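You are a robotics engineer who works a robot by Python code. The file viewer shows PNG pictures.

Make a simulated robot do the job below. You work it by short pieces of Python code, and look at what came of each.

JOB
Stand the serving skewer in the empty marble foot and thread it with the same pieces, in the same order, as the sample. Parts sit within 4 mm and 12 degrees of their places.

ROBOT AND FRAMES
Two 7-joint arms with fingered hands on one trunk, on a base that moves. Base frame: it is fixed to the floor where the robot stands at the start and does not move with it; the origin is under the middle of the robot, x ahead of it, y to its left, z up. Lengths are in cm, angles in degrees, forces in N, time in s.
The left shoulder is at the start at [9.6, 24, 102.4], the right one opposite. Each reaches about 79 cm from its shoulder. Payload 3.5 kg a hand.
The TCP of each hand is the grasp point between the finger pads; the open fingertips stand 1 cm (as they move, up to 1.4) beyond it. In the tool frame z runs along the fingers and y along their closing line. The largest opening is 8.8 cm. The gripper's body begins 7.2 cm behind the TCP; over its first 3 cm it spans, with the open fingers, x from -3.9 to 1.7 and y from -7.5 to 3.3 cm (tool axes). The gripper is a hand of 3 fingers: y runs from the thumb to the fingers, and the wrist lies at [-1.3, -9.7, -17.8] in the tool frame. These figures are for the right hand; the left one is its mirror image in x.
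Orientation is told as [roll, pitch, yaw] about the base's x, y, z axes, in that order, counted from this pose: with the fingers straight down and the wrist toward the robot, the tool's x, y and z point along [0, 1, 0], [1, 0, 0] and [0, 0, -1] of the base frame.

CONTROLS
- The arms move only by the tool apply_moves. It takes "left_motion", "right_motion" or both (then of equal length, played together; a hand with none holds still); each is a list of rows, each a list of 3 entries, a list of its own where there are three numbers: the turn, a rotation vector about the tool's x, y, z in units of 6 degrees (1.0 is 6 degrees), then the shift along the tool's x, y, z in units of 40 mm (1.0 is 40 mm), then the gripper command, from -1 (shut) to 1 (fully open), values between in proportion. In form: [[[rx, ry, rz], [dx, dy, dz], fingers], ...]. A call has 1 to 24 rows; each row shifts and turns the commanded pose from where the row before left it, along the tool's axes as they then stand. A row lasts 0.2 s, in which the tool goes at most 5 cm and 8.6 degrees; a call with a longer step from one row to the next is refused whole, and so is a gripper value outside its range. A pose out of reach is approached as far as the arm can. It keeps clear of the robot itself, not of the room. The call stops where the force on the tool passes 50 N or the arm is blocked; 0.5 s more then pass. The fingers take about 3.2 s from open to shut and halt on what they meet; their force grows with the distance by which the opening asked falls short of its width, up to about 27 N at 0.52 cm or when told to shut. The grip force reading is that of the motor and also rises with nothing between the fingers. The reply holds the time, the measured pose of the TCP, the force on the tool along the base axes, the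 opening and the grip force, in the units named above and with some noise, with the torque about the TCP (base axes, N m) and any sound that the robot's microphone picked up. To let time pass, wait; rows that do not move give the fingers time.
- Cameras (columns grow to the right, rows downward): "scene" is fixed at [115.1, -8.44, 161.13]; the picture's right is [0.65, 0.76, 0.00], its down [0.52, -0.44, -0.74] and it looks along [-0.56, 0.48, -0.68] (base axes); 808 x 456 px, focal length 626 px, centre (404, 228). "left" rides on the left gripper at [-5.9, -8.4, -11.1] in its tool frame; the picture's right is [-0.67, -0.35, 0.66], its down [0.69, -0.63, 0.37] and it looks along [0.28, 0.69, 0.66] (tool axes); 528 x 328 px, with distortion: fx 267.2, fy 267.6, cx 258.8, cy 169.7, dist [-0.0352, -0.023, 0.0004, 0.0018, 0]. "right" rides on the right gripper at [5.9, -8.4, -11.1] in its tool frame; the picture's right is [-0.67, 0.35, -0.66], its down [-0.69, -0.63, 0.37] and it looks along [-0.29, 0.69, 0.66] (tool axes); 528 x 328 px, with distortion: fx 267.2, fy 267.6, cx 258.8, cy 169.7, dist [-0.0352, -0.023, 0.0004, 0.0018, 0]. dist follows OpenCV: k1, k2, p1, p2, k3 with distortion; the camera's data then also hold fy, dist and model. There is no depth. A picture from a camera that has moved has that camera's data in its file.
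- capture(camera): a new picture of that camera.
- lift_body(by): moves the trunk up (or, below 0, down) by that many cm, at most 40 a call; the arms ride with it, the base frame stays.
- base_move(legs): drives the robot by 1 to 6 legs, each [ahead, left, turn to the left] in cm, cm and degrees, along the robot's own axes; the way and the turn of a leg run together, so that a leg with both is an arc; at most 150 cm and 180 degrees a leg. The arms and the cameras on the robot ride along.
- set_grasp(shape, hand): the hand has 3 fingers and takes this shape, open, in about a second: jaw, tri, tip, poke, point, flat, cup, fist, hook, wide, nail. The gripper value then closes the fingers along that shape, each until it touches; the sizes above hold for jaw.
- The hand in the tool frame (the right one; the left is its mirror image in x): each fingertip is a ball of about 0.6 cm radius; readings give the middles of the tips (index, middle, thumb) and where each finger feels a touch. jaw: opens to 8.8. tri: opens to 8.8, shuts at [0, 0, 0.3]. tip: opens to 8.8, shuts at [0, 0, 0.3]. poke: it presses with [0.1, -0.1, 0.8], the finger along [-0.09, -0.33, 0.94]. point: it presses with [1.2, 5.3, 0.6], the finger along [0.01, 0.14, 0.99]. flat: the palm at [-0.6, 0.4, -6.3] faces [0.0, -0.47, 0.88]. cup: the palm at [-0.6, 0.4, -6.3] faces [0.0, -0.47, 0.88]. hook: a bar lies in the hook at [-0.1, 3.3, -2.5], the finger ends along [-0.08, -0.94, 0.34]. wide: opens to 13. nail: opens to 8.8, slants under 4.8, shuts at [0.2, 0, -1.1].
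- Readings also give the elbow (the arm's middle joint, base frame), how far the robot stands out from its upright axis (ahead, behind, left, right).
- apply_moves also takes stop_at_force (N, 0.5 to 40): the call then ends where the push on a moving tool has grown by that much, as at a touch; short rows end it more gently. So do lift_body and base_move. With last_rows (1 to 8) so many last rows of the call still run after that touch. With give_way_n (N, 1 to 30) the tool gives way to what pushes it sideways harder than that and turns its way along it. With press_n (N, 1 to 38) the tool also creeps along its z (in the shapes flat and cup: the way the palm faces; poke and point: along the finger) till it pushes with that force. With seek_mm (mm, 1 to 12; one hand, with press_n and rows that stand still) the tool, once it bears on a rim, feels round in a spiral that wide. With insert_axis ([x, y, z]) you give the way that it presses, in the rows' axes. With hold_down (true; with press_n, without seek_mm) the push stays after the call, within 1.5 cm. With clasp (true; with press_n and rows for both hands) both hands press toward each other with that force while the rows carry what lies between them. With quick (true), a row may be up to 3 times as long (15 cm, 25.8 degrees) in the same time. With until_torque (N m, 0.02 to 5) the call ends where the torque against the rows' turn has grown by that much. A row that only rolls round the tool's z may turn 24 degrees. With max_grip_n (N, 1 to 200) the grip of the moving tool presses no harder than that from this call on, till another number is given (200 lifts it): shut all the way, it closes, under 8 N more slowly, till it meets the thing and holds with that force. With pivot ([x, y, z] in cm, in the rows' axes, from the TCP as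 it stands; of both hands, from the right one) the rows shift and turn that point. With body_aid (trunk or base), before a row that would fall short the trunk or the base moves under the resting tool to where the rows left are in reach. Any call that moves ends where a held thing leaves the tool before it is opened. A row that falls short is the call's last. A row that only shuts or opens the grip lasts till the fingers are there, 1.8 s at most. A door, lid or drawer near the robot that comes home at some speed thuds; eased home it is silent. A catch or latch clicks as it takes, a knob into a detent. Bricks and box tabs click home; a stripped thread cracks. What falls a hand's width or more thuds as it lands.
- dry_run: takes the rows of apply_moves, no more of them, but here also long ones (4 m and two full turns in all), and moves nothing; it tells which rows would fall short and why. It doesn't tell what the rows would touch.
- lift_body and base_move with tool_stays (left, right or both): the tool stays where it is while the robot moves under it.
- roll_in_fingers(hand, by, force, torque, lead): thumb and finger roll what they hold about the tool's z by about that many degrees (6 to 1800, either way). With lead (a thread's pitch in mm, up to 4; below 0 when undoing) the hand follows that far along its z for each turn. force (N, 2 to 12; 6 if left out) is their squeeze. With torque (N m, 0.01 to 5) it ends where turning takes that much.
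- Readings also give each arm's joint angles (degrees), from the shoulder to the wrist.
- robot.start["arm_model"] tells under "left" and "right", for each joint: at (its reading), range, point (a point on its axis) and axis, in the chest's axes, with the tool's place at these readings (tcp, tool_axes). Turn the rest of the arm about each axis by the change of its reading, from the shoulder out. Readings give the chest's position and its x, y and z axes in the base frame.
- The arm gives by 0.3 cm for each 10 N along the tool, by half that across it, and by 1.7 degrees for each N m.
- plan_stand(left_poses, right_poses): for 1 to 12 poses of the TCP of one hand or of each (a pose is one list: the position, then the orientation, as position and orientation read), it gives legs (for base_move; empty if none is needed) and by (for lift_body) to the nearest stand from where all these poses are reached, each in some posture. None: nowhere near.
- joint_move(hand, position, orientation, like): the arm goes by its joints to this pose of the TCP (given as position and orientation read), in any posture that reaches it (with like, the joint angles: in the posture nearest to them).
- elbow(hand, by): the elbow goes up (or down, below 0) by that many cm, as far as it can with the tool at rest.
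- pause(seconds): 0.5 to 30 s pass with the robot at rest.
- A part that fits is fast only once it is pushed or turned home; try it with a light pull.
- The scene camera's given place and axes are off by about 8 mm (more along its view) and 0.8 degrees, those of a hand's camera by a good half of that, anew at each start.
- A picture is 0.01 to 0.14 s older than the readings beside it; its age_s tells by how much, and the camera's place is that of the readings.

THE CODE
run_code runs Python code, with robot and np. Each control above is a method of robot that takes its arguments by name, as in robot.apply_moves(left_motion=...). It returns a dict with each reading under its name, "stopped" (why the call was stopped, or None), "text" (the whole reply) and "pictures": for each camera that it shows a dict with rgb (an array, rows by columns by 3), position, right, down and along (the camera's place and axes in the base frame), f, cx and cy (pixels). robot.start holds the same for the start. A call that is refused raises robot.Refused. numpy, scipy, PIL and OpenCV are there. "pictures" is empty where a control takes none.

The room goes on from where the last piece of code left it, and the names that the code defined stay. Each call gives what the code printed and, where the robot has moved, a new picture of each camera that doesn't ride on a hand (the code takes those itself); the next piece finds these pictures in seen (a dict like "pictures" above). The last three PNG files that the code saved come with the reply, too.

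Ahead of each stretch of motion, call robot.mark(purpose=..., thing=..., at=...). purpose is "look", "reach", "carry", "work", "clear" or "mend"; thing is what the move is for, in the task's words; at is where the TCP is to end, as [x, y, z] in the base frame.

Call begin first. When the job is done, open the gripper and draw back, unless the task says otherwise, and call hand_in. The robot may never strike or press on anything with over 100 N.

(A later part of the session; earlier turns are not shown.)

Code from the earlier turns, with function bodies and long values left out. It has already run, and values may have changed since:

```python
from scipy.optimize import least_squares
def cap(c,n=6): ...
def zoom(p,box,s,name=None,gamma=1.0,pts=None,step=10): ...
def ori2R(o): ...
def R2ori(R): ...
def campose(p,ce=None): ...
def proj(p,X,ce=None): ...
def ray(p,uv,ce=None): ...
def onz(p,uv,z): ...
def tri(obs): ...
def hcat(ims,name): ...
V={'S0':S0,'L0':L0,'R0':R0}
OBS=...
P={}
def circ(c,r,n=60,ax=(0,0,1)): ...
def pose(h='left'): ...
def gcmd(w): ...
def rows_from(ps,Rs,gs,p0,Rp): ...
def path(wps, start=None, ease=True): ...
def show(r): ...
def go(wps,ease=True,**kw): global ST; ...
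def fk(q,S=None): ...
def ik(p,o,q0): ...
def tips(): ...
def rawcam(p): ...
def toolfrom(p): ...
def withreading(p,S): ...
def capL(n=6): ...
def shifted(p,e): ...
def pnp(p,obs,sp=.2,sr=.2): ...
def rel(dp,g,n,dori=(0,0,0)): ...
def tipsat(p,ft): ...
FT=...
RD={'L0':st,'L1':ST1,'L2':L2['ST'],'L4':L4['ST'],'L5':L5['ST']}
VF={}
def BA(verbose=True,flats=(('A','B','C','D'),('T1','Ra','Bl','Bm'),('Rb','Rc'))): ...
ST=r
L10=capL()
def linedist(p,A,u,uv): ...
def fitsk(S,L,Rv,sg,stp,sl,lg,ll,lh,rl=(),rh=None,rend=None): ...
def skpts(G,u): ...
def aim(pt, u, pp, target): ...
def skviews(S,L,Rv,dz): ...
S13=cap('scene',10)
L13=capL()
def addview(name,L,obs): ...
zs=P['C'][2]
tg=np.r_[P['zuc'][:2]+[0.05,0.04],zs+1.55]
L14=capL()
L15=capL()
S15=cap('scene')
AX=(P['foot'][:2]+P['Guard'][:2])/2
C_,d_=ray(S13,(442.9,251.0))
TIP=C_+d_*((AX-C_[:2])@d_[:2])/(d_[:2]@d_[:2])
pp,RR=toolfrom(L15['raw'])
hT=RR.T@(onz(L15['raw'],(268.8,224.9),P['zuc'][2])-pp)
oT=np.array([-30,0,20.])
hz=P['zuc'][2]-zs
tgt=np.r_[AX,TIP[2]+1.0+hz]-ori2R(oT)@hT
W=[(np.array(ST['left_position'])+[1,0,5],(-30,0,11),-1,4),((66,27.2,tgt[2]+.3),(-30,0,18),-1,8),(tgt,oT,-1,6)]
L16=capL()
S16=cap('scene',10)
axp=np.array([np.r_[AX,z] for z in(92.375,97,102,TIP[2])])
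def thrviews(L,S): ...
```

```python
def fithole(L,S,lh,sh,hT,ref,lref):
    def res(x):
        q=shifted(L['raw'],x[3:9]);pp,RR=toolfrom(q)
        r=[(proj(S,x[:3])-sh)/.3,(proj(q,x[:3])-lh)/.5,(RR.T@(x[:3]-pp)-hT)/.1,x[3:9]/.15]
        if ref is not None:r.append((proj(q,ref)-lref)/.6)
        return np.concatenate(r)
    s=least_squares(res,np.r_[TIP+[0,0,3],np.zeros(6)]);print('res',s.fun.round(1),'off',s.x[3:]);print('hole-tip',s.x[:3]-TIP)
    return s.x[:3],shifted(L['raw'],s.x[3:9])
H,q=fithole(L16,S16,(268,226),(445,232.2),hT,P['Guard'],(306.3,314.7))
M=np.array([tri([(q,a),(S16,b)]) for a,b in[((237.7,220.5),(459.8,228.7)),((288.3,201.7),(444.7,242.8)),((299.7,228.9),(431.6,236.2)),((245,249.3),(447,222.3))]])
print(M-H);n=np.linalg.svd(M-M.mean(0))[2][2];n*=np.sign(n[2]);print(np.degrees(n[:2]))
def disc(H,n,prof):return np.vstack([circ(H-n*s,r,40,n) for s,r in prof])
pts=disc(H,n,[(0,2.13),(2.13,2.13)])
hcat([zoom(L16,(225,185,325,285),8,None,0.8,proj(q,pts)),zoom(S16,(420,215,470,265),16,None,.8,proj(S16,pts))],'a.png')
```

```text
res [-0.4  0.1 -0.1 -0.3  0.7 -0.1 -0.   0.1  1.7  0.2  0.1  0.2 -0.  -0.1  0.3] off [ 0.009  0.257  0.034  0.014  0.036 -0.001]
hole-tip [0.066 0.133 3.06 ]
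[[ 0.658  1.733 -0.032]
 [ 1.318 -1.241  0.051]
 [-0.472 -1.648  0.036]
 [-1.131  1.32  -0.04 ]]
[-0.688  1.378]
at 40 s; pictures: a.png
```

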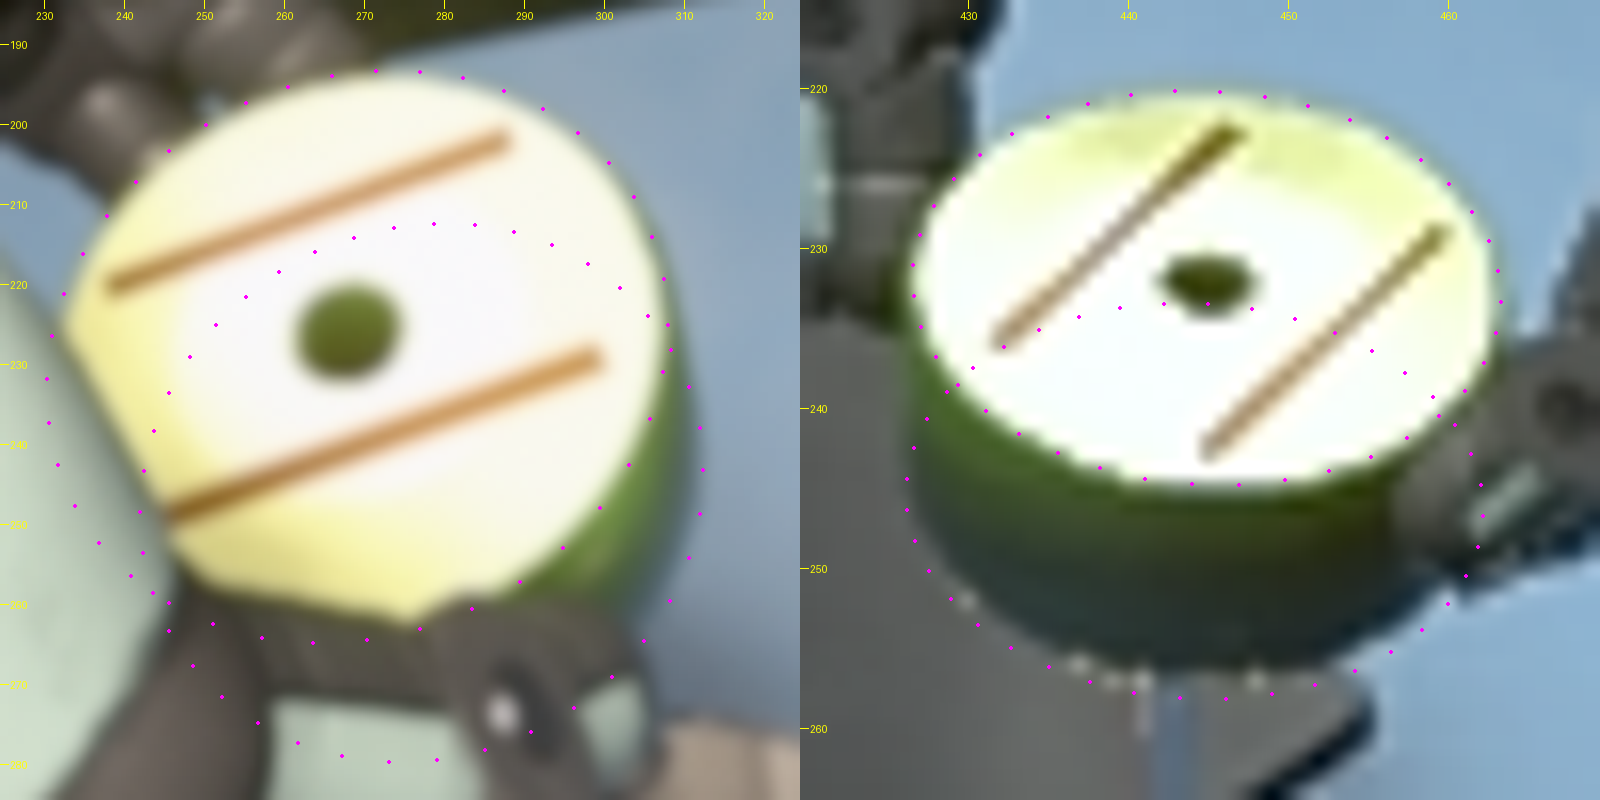

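```python
pp,RR=toolfrom(q)
t,o=aim(H,n,pp,TIP+[0,0,hz+.1])
t2=t-[0,0,3.4]
r=go([(t,o,-1,3),(t2,o,-1,8)],ease=False,stop_at_force=2.5)
L17=capL();S17=cap('scene',10)
def thr2(L,S,v0=215):
    hcat([zoom(L,(200,150,360,328),5,None,0.8,proj(L['raw'],axp)),zoom(S,(410,v0,480,v0+80),11,None,.8,proj(S,axp))],'a.png')
thr2(L17,S17)
```

```text
{'stopped': None, 'time_s': 42.8, 'left_position': [76.83, 27.08, 106.02], 'left_orientation': [-28.4, 0.5, 19.9], 'left_ft_force': [0.2, 0.3, -0.9], 'left_ft_torque': [-0.04, -0.04, 0.0], 'left_grip_width': 3.75, 'left_finger_force': 7.3, 'left_shape': 'jaw', 'left_fingertips': [[-0.54, 2.29, 0.28], [0.77, 2.3, 0.24], [0.05, -2.69, 0.28]], 'left_touch': [[-0.41, 1.87, 0.2], [0.91, 1.91, 0.27], [0.14, -2.28, 0.18]], 'left_joint angles': [103.1, 55.2, -44.6, 50.5, 97.6, -85.4, 70.2], 'left_elbow': [38.33, 37.1, 109.22], "left joints allow a turn about the tool's z of": [50.0, -30.0], 'trunk travel left (down, up)': [-12.1, 33.3], 'robot x, y, heading': [0.04, -0.05, 0.0], 'stands out': [81.3, 23.8, 44.3, 37.2], 'chest position': [6.16, 0.11, 103.49]}
cam-derived minus reading [-0.169 -0.158 -0.046] [-0.091 -0.295 -0.249]
at 43 s; pictures: scene, a.png
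```

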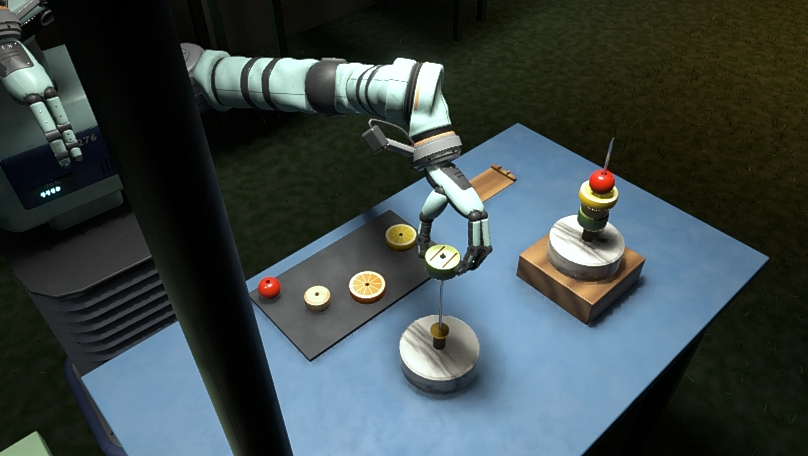

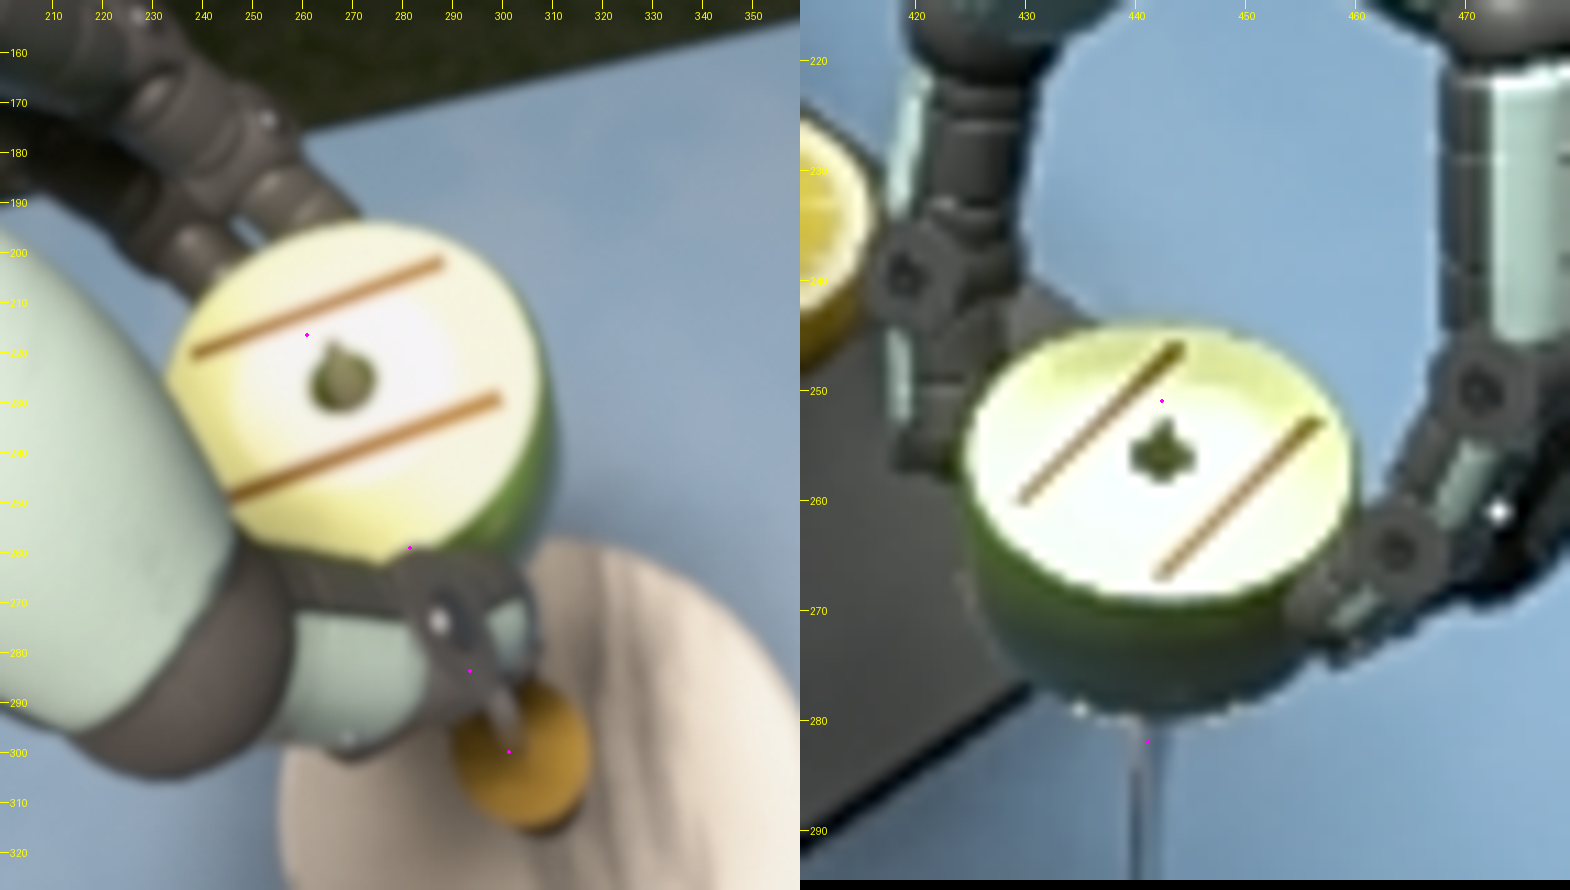

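```python
r=go([rel([-.03,-.05,-12.3],-1,16)],ease=False,stop_at_force=2.5)
L18=capL();S18=cap('scene',10)
thr2(L18,S18,280)
zoom(L18,(0,0,528,328),2,'c.png',.7,step=50)
```

```text
{'stopped': "stopped in row 16 (left hand): the force on the tool changed by as much as was asked; the commanded pose now lies on the row's line, as far along as the tool got", 'time_s': 48.5, 'left_position': [76.7, 26.91, 93.97], 'left_orientation': [-28.3, 0.4, 19.6], 'left_ft_force': [0.5, 0.4, 2.0], 'left_ft_torque': [0.01, -0.04, 0.0], 'left_grip_width': 3.73, 'left_finger_force': 6.9, 'left_shape': 'jaw', 'left_fingertips': [[-0.54, 2.29, 0.28], [0.77, 2.3, 0.24], [0.05, -2.69, 0.28]], 'left_touch': [[-0.4, 1.95, 0.2], [0.86, 1.87, 0.25], [0.09, -2.33, 0.21]], 'left_joint angles': [88.3, 57.6, -47.0, 62.5, 90.5, -70.2, 71.7], 'left_elbow': [37.22, 39.99, 102.67], "left joints allow a turn about the tool's z of": [60.0, -50.0], 'trunk travel left (down, up)': [-12.2, 33.3], 'robot x, y, heading': [0.04, -0.05, 0.0], 'stands out': [81.4, 23.8, 47.3, 37.2], 'chest position': [6.19, 0.07, 103.5], 'stopped in row 16 (left hand)': "the force on the tool changed by as much as was asked; the commanded pose now lies on the row's line, as far along as the tool got"}
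cam-derived minus reading [ 0.014 -0.075 -0.132] [-0.159 -0.083  0.087]
at 49 s; pictures: scene, a.png, c.png
```

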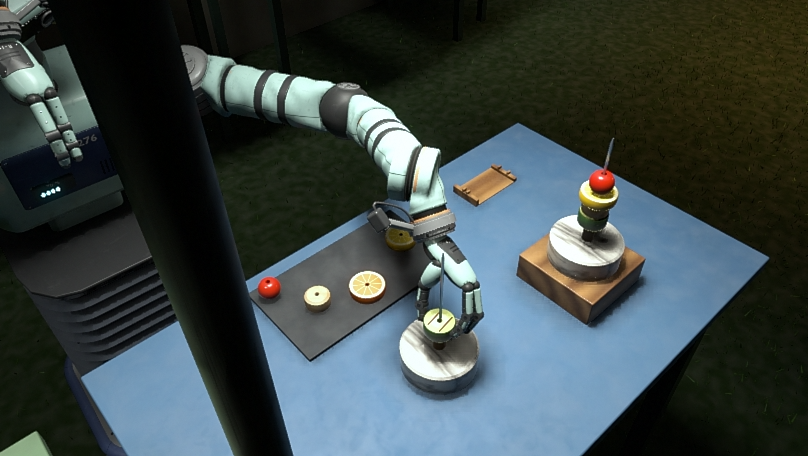

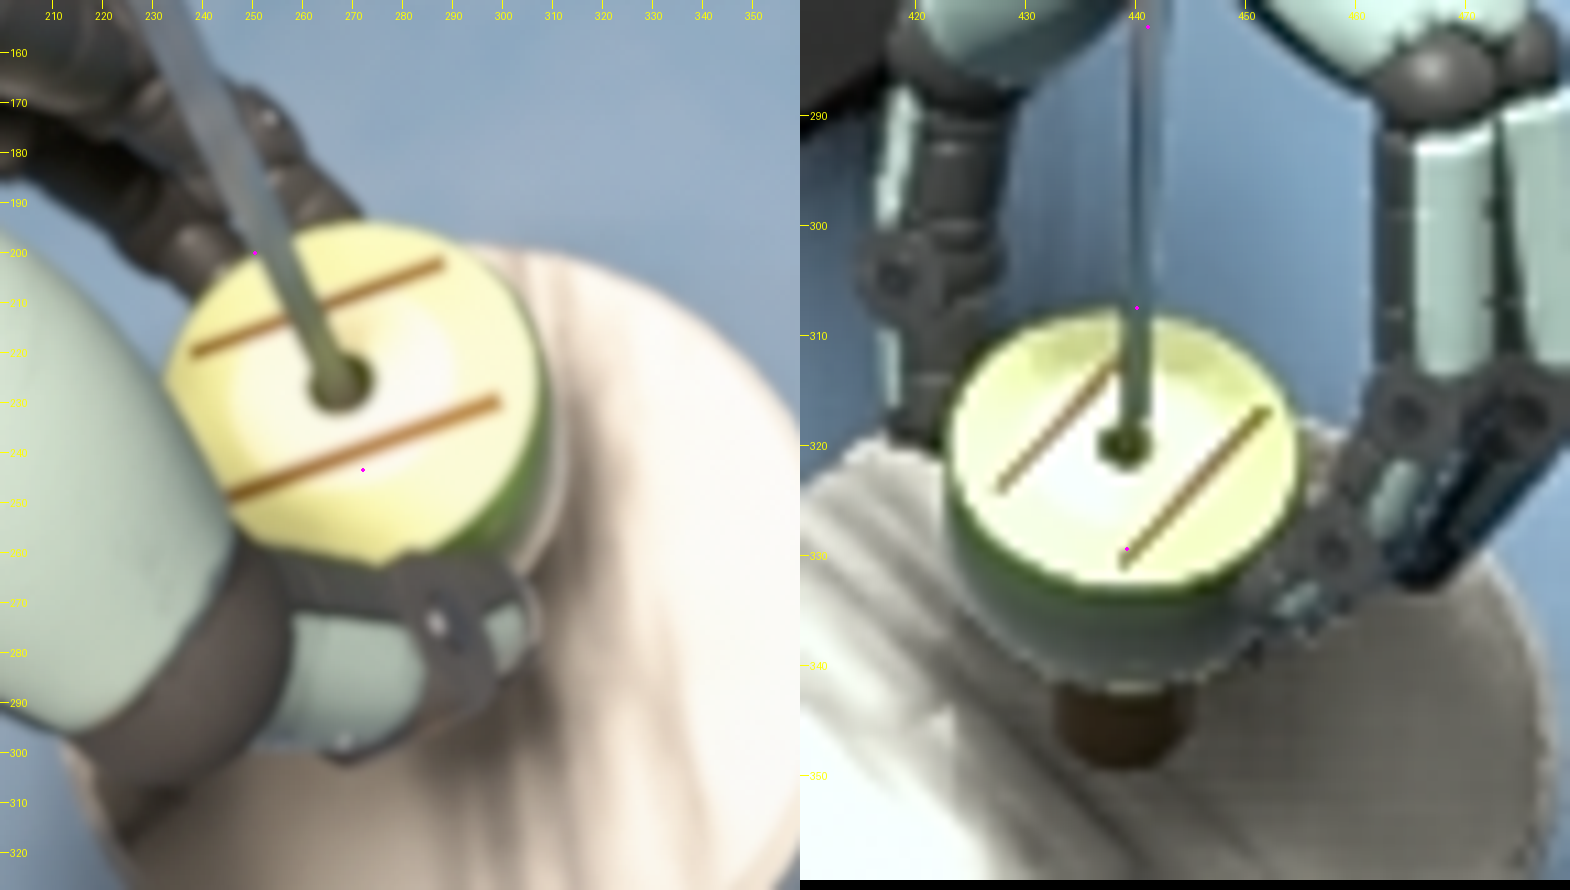

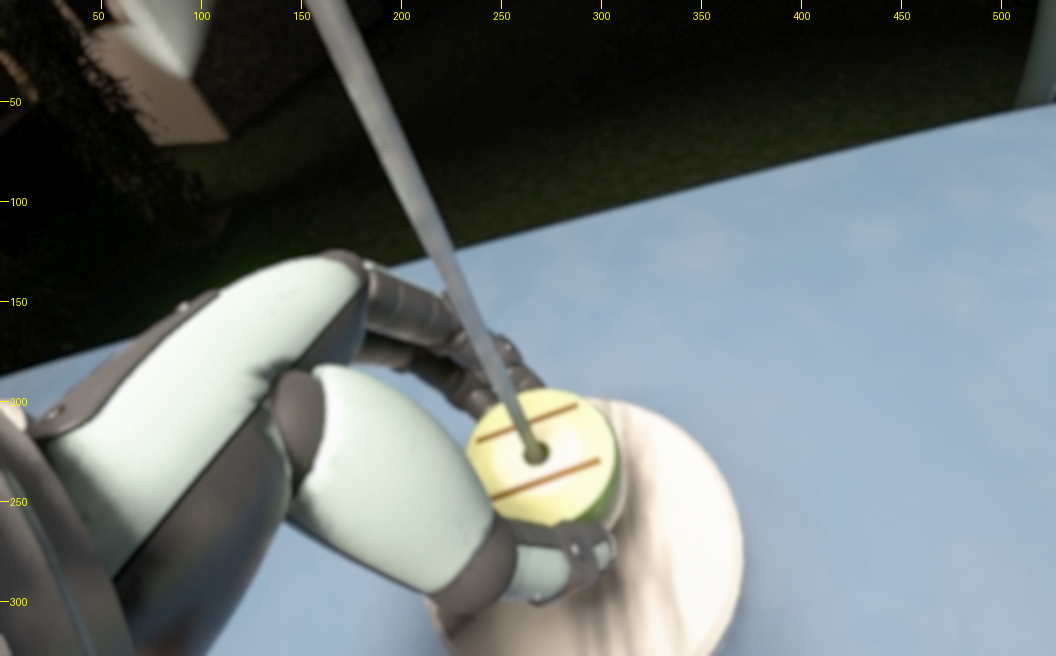

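```python
def leave(g,dz=2.5):
    return [rel([0,0,.03],g,2),rel([-1.8,4.6,dz],g,4)]
g=gcmd(6.2);oM=(-30,0,3)
tg=np.r_[P['mush'][:2]+[0.15,0.12],zs+1.6]
W=leave(g)+[((66,30,96),(-30,0,12),g,4),(tg+[.4,1.0,4.5],oM,g,6),(tg,oM,gcmd(5.4),5)]
print(robot.dry_run(left_motion=path(W))['text'],path.mx);print(path.Q.round(1))
robot.mark(purpose='reach',thing='mushroom',at=tg.round(1).tolist())
r=go(W)
S19=cap('scene',10);L19=capL()
zoom(L19,(0,0,528,328),3,'a.png',0.8,proj(L19['raw'],np.vstack([[P[k] for k in('foot','orange','mush','tom','C')]])),step=20)
hcat([zoom(S19,(380,230,500,400),5,None,0.7,proj(S19,axp)),zoom(S19,(280,250,390,330),8,None,0.7,proj(S19,tips()))],'b.png')
```

```text
every row is in reach
left fingertips at the last pose, as now bent (base frame): [[59.6, 18.9, 87.1], [59.6, 20.1, 86.4], [54.6, 19.1, 86.9]] (np.float64(2.817289240144849), np.float64(2.5764588058453874))
[[ 76.7  26.9  94.  -28.3   0.4  19.6]
 [ 76.7  26.9  94.  -28.3   0.4  19.6]
 [ 76.6  27.6  94.4 -28.3   0.4  19.6]
 [ 76.2  29.2  95.2 -28.3   0.4  19.6]
 [ 75.6  30.8  96.1 -28.3   0.4  19.6]
 [ 74.9  31.5  96.5 -28.3   0.4  19.6]
 [ 73.4  31.4  96.4 -28.6   0.3  18.7]
 [ 70.9  31.   96.3 -29.2   0.2  16.6]
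 [ 68.2  30.6  96.2 -29.7   0.1  14.1]
 [ 66.   30.   96.  -30.    0.   12. ]
 [ 64.2  28.9  95.7 -30.    0.   10.2]
 [ 62.3  27.2  95.1 -30.    0.    8.2]
 [ 60.6  25.1  94.4 -30.    0.    6.2]
 [ 59.1  23.   93.5 -30.    0.    4.6]
 [ 58.1  21.4  92.7 -30.    0.    3.4]
 [ 57.6  20.5  91.8 -30.    0.    3. ]
 [ 57.5  20.2  90.9 -30.    0.    3. ]
 [ 57.4  19.9  89.7 -30.    0.    3. ]
 [ 57.3  19.7  88.6 -30.    0.    3. ]
 [ 57.2  19.6  87.7 -30.    0.    3. ]
 [ 57.2  19.5  87.3 -30.    0.    3. ]]
{'stopped': None, 'time_s': 54.0, 'left_position': [57.2, 19.25, 87.25], 'left_orientation': [-30.0, -0.4, 3.3], 'left_ft_force': [-0.5, 0.0, 1.8], 'left_ft_torque': [0.02, -0.06, 0.0], 'left_grip_width': 5.37, 'left_finger_force': 0.1, 'left_shape': 'jaw', 'left_fingertips': [[-0.53, 3.18, 0.31], [0.87, 3.23, 0.33], [0.08, -3.41, 0.37]], 'left_touch': [None, [1.26, 3.21, 1.04], None], 'left_joint angles': [62.7, 78.1, -41.3, 117.5, 81.6, -60.0, 89.0], 'left_elbow': [26.98, 49.48, 100.48], "left joints allow a turn about the tool's z of": [120.0, -70.0], 'trunk travel left (down, up)': [-12.2, 33.3], 'robot x, y, heading': [0.04, -0.05, 0.0], 'stands out': [63.0, 23.8, 56.5, 37.2], 'chest position': [6.06, 0.09, 103.43]}
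cam-derived minus reading [-0.052 -0.033 -0.06 ] [-0.095 -0.065  0.01 ]
at 54 s; pictures: scene, a.png, b.png
```

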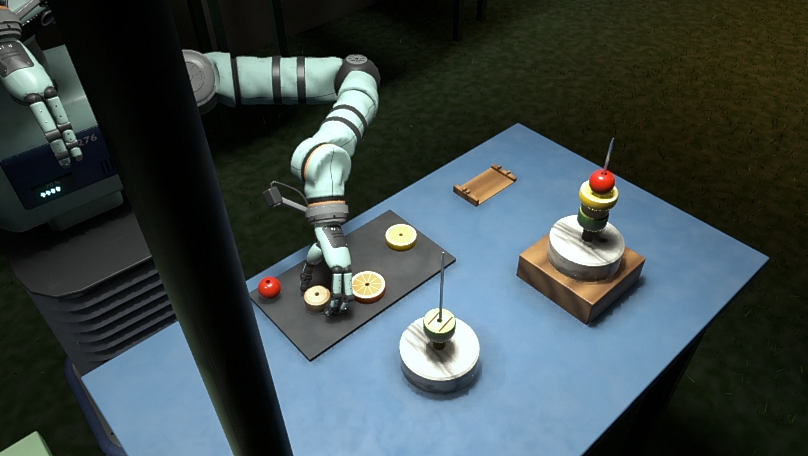

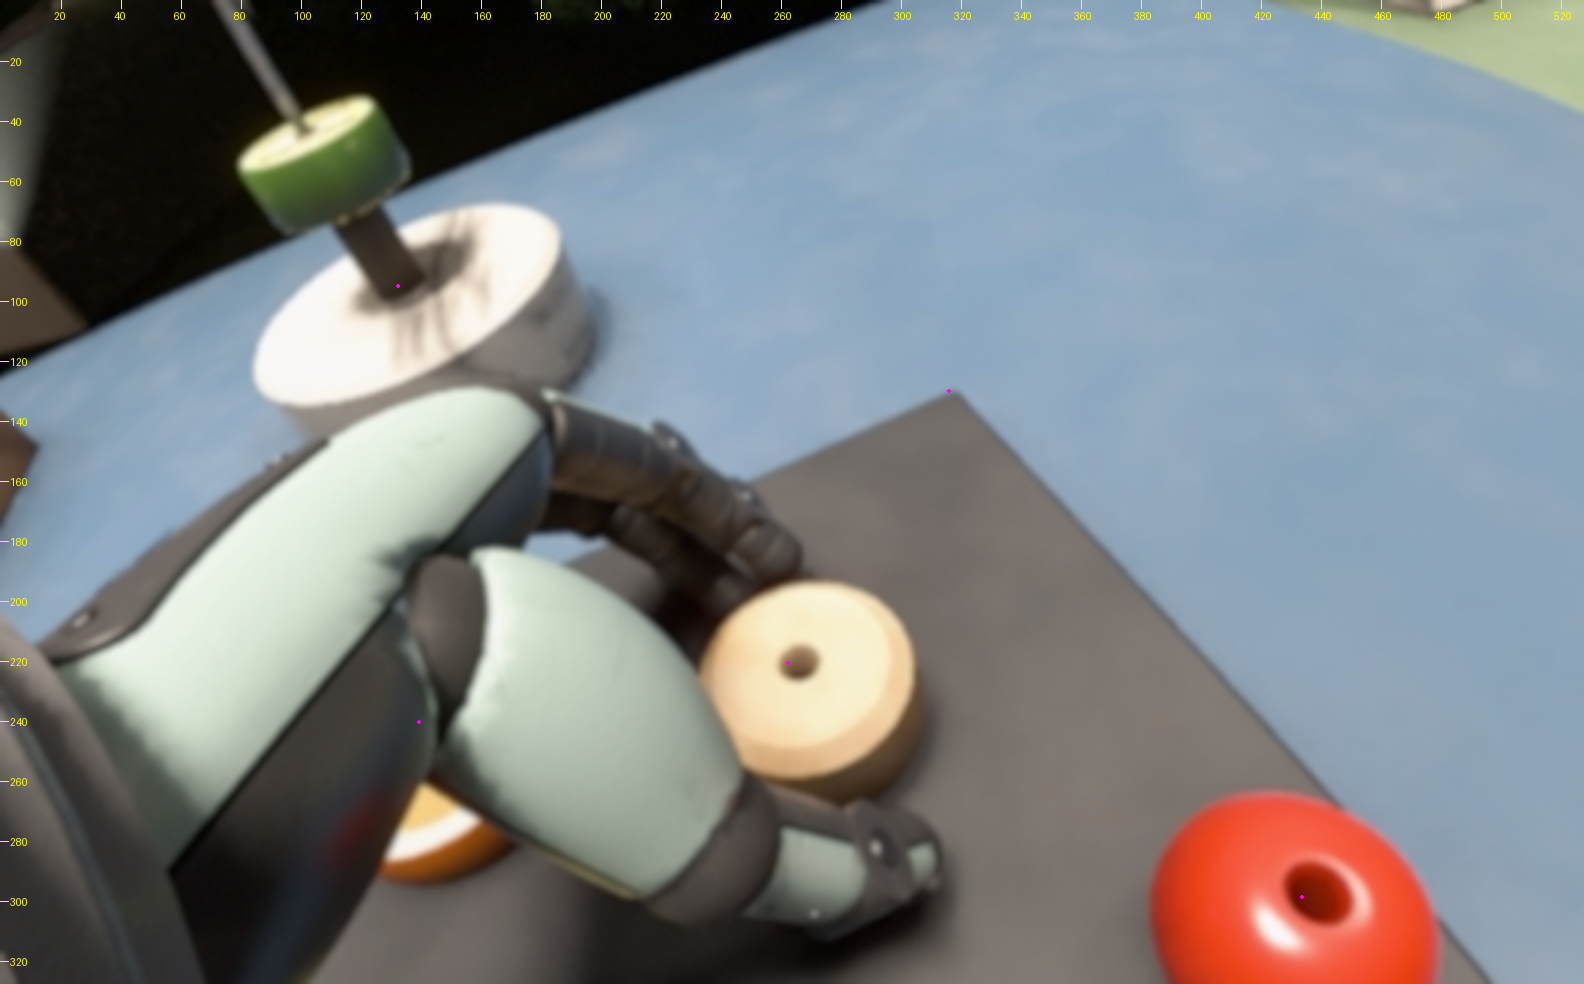

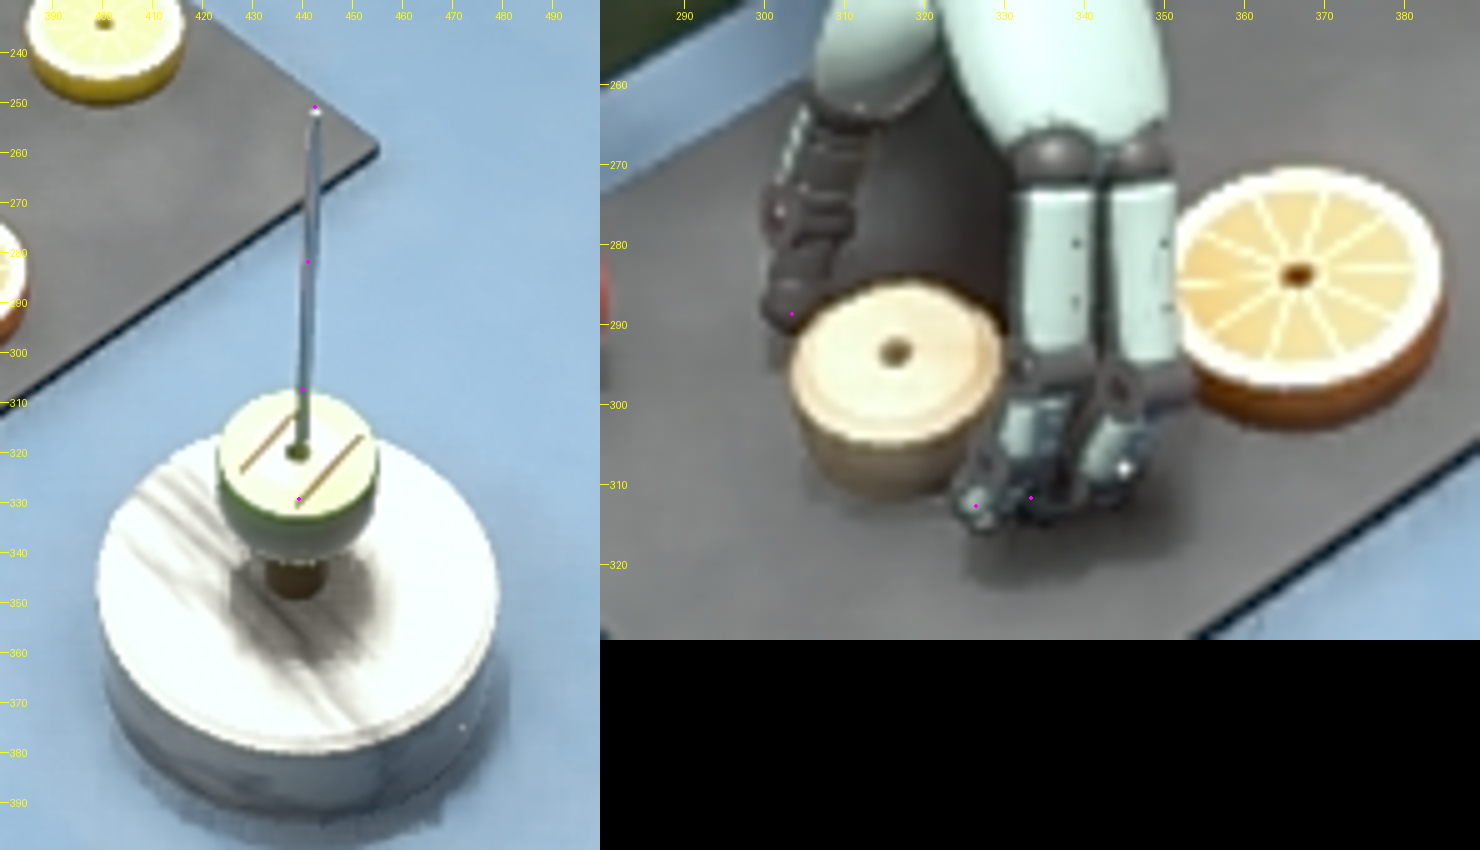

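```python
q=pnp(L19['raw'],dict(mush=(265.7,220.5),C=(317.7,129.3),tom=(438.8,297.3)),.15,.15);pp,RR=toolfrom(q);print(pp,P['mush']-pp)
r=go([rel([-.05,0.02,.14],-1,1),rel([-.05,0.02,.14],-1,3)],max_grip_n=7)
L20=capL();S20=cap('scene')
hcat([zoom(L20,(200,150,350,310),6,None,0.8,proj(L20['raw'],P['mush'][None])),zoom(S20,(285,265,355,325),9,None,.8,proj(S20,P['mush'][None]))],'a.png')
hcat([zoom(S,(432,242,454,270),25,None,.8,proj(S,TIP[None])) for S in(S13,S20)],'b.png')
```

```text
pnp [ 0.046  0.182  0.022  0.009 -0.006 -0.074] [-0.1 -0.5  0.2  0.1 -0.1  0.3]
[57.194 19.399 87.213] [-0.14  -0.002  1.02 ]
{'stopped': None, 'time_s': 55.3, 'left_position': [57.18, 19.28, 87.36], 'left_orientation': [-29.9, -0.3, 3.3], 'left_ft_force': [0.6, -0.1, 0.3], 'left_mean force': [0.18, -0.23, 0.14], 'left_ft_torque': [0.02, 0.0, -0.01], 'left_grip_width': 3.66, 'left_finger_force': 6.5, 'left_shape': 'jaw', 'left_fingertips': [[-0.42, 2.21, 0.24], [0.81, 2.15, 0.24], [0.01, -2.73, 0.21]], 'left_touch': [[-0.26, 1.8, 0.15], [0.88, 1.69, 0.34], [0.01, -2.22, 0.27]], 'left_joint angles': [62.8, 78.3, -41.2, 117.8, 81.9, -60.1, 89.2], 'left_elbow': [26.62, 49.98, 100.88], "left joints allow a turn about the tool's z of": [120.0, -70.0], 'trunk travel left (down, up)': [-12.2, 33.3], 'robot x, y, heading': [0.04, -0.05, 0.0], 'stands out': [62.4, 23.8, 56.6, 37.2], 'chest position': [6.07, 0.09, 103.43]}
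cam-derived minus reading [-0.131  0.022 -0.092] [-0.139 -0.079 -0.102]
at 55 s; pictures: scene, a.png, b.png
```

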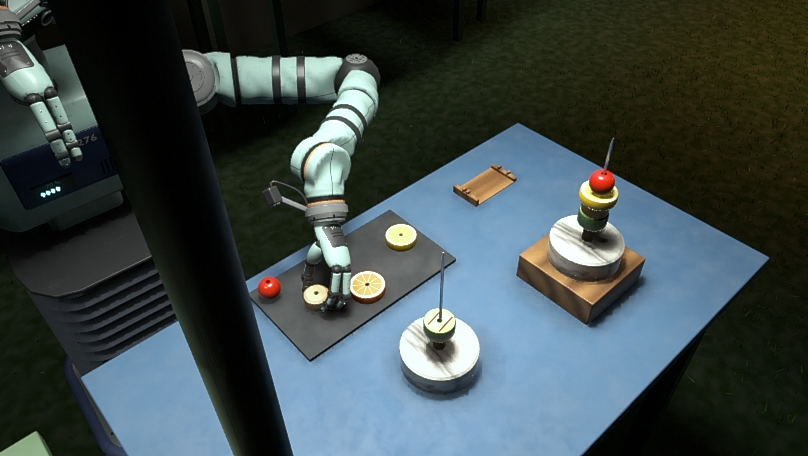

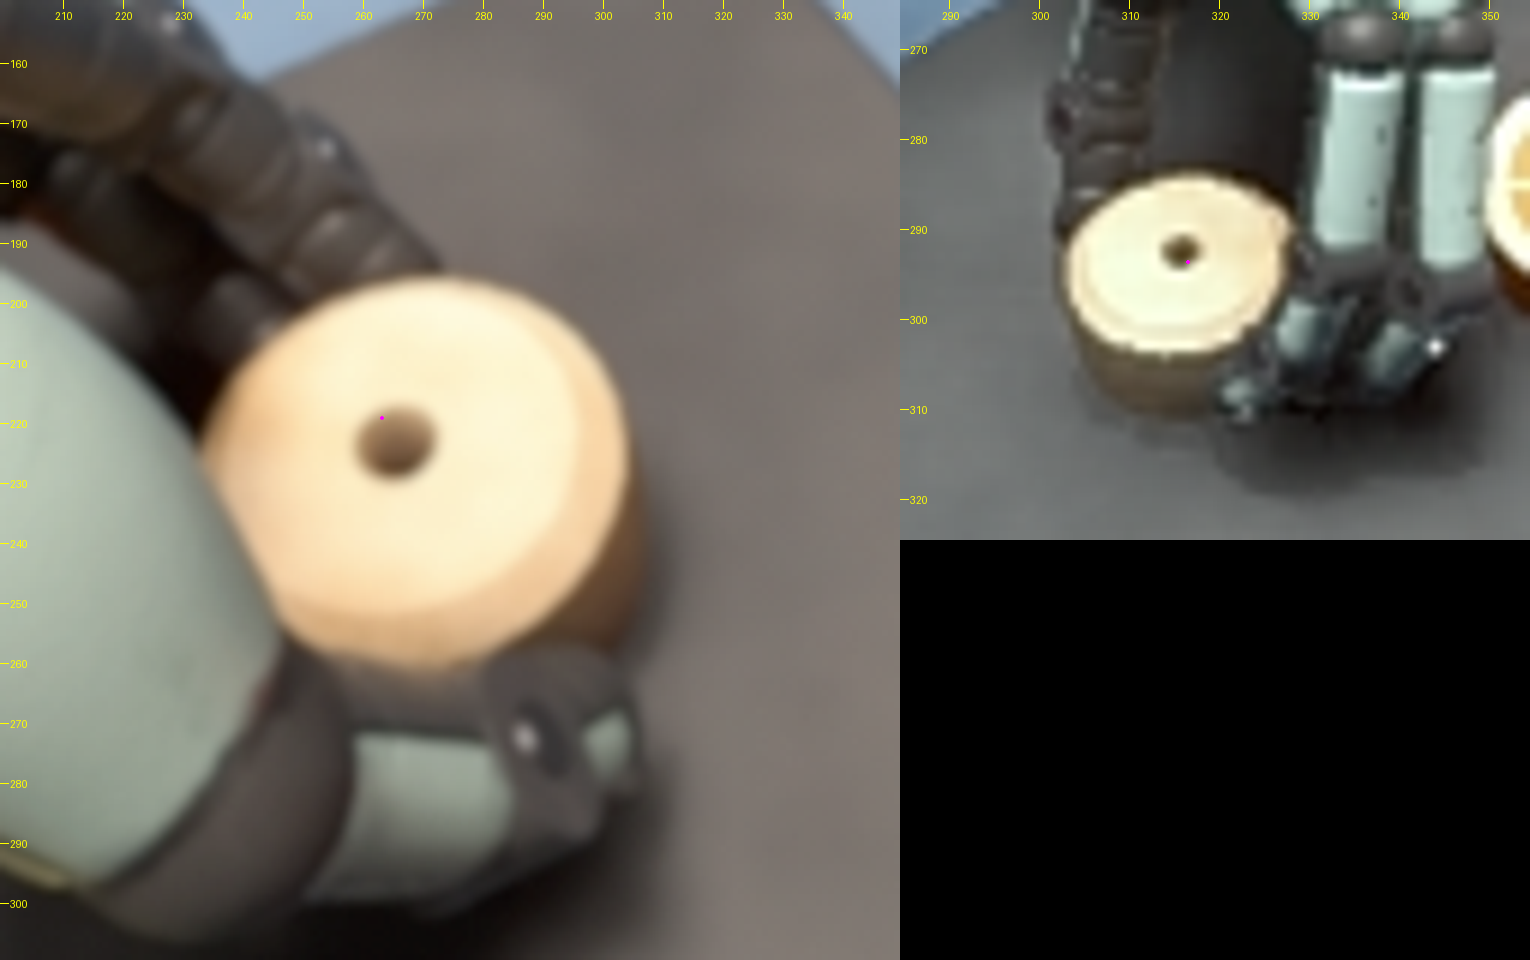

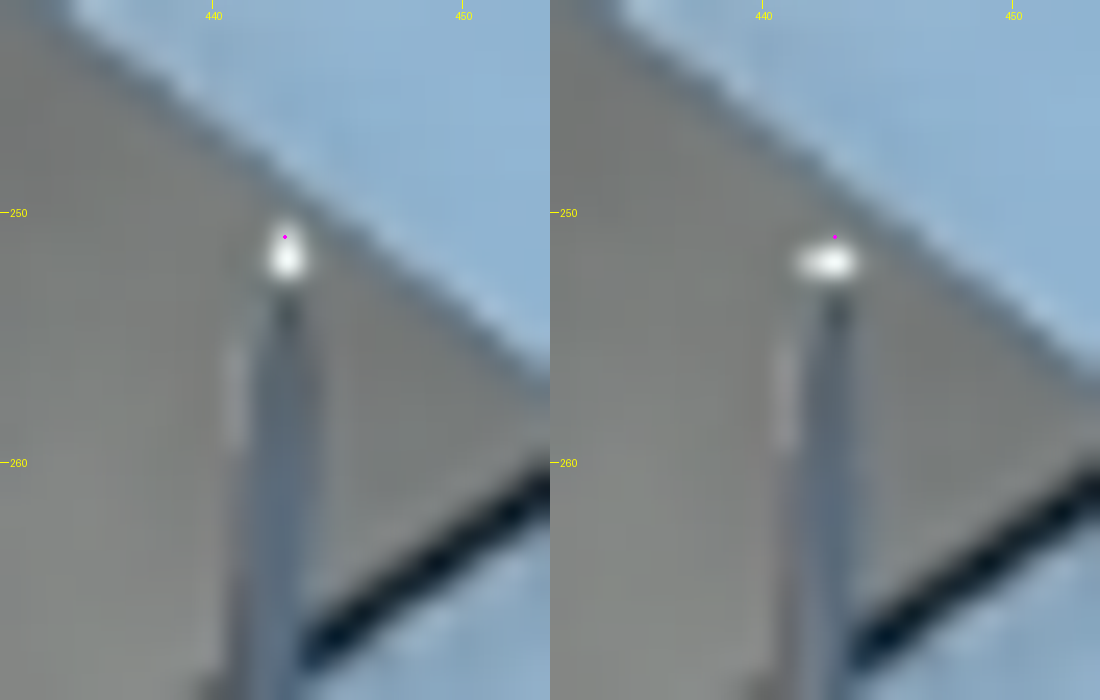

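```python
pp,RR=toolfrom(L20['raw']);hT=RR.T@(onz(L20['raw'],(265.5,223.1),P['mush'][2]-.02)-pp);print(hT)
oT=np.array([-29.5,0,18.]);hz=P['mush'][2]-zs
tgt=np.r_[AX-[.05,.06],TIP[2]+1.0+hz]-ori2R(oT)@hT;print(tgt)
W=[(np.array(ST['left_position'])+[.7,.3,5],(-30,0,4),-1,4),((67,23.5,tgt[2]+.3),(-30,0,14),-1,8),(tgt,oT,-1,6)]
print(robot.dry_run(left_motion=path(W+[(tgt-[0,0,14],oT,-1,5)]))['text']);path(W);print(path.mx)
robot.mark(purpose='carry',thing='mushroom',at=[76.7,27.0,96.0])
r=go(W)
L21=capL();S21=cap('scene',10)
axp=np.array([np.r_[AX,z] for z in(94.42,97,102,TIP[2])])
thrviews(L21,S21)
```

```text
[-0.408 -0.254 -0.858]
[ 76.685  26.935 110.056]
every row is in reach
left fingertips at the last pose, as now bent (base frame): [[79.0, 27.1, 95.9], [78.6, 28.3, 95.2], [74.2, 26.1, 95.8]]
(np.float64(3.3190220032795876), np.float64(1.6045192863566298))
{'stopped': None, 'time_s': 59.3, 'left_position': [76.74, 26.96, 109.83], 'left_orientation': [-29.7, 0.2, 18.0], 'left_ft_force': [-0.1, -0.8, -0.4], 'left_ft_torque': [0.03, -0.05, 0.0], 'left_grip_width': 3.44, 'left_finger_force': 7.1, 'left_shape': 'jaw', 'left_fingertips': [[-0.5, 2.1, 0.24], [0.81, 2.15, 0.24], [-0.06, -2.57, 0.28]], 'left_touch': [[-0.32, 1.71, 0.24], [0.89, 1.76, 0.16], [0.14, -2.14, 0.25]], 'left_joint angles': [109.1, 53.1, -43.9, 42.2, 100.6, -88.3, 65.6], 'left_elbow': [38.6, 35.4, 111.51], "left joints allow a turn about the tool's z of": [40.0, -20.0], 'trunk travel left (down, up)': [-12.2, 33.3], 'robot x, y, heading': [0.04, -0.05, 0.0], 'stands out': [81.3, 23.8, 42.6, 37.3], 'chest position': [6.11, 0.05, 103.38]}
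cam-derived minus reading [-0.146 -0.019 -0.014] [-0.229 -0.092 -0.075]
at 59 s; pictures: scene, a.png, b.png
```

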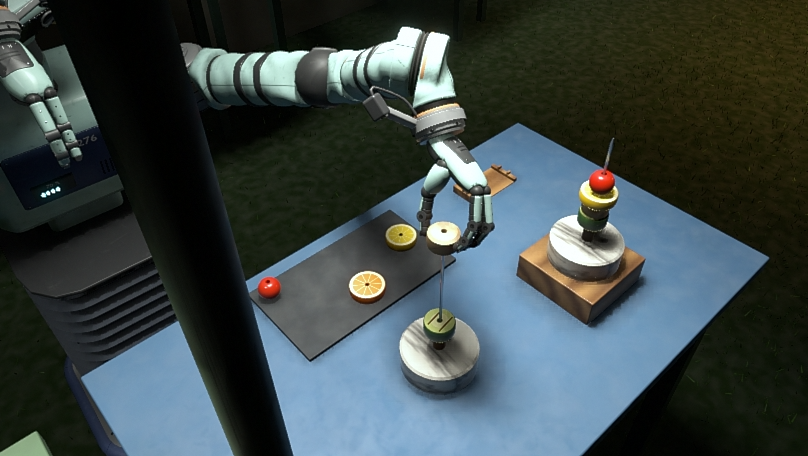

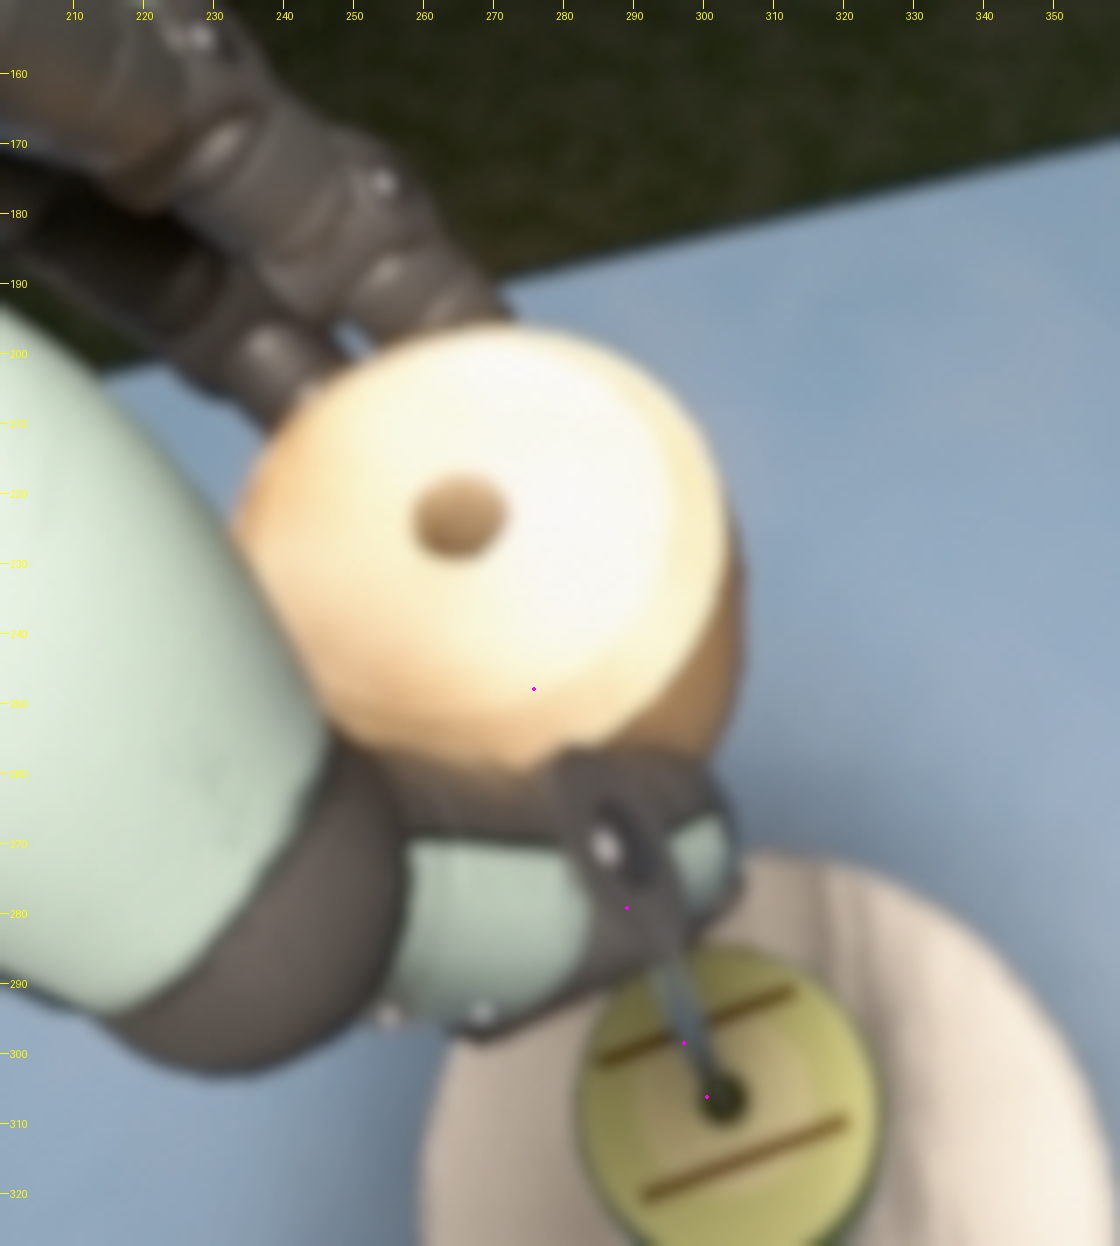

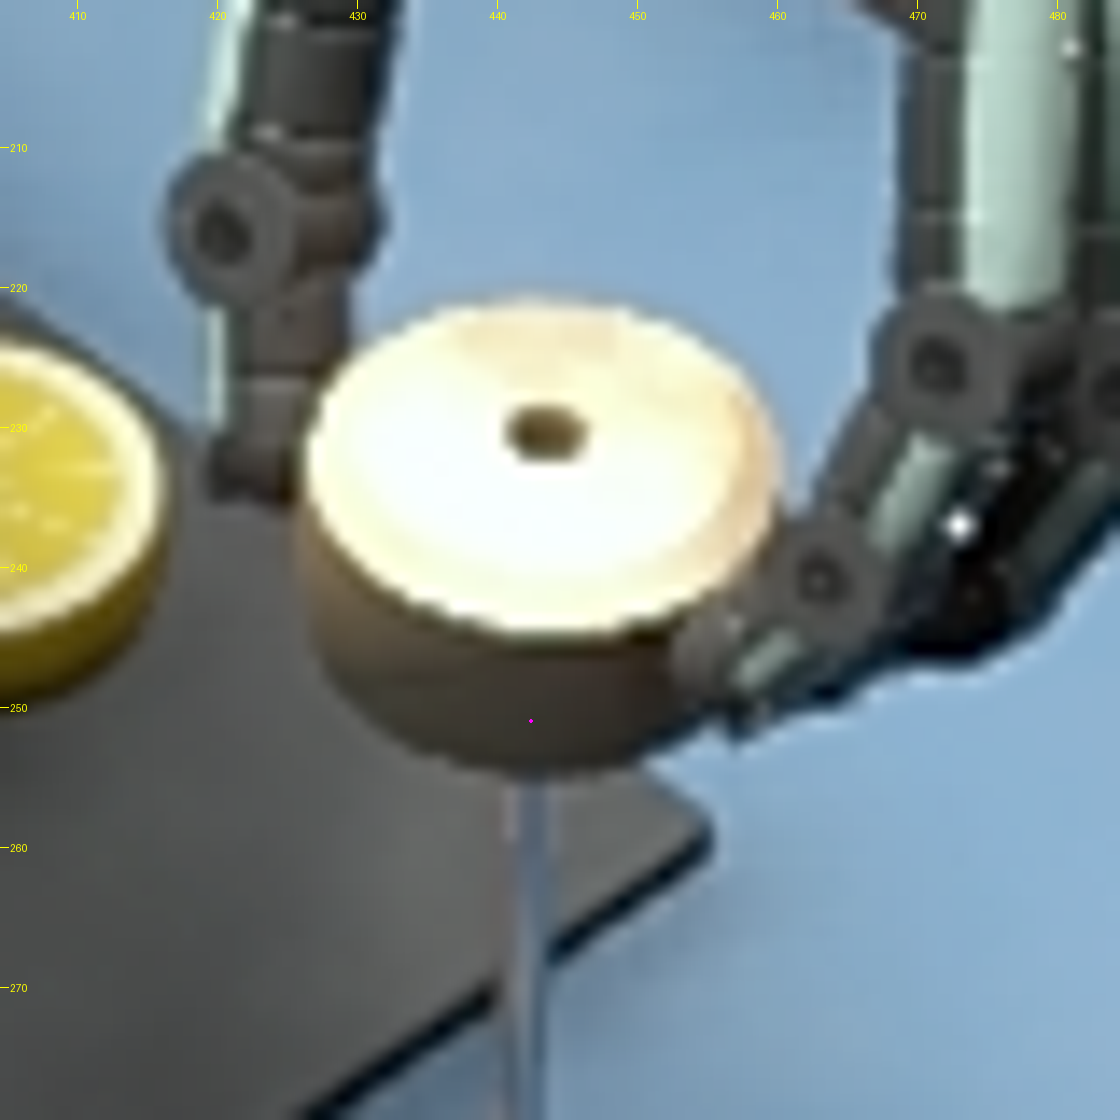

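```python
Zt=onz(S21,(439.0,320.1),94.42);print(Zt)
H,q=fithole(L21,S21,(265.3,223.5),(443.5,230.5),hT,Zt,(302.8,306.7))
pp,RR=toolfrom(q);n=RR@toolfrom(L20['raw'])[1].T@[0,0,1.];print(np.degrees(n[:2]))
pts=disc(H,n,[(0.4,2.02),(2.4,1.9)])
hcat([zoom(L21,(225,185,325,285),8,None,0.8,proj(q,pts)),zoom(S21,(420,215,470,265),16,None,.8,proj(S21,pts))],'a.png')
```

```text
[76.441 26.895 94.42 ]
res [-0.3  0.1 -0.2 -0.1  0.3  0.1  0.1  0.3  0.9  0.1 -0.1  0.1 -0.   0.1  0.2] off [ 0.05   0.136  0.01  -0.012  0.021 -0.001]
hole-tip [-0.13   0.07   3.231]
[0.519 0.057]
at 59 s; pictures: a.png
```

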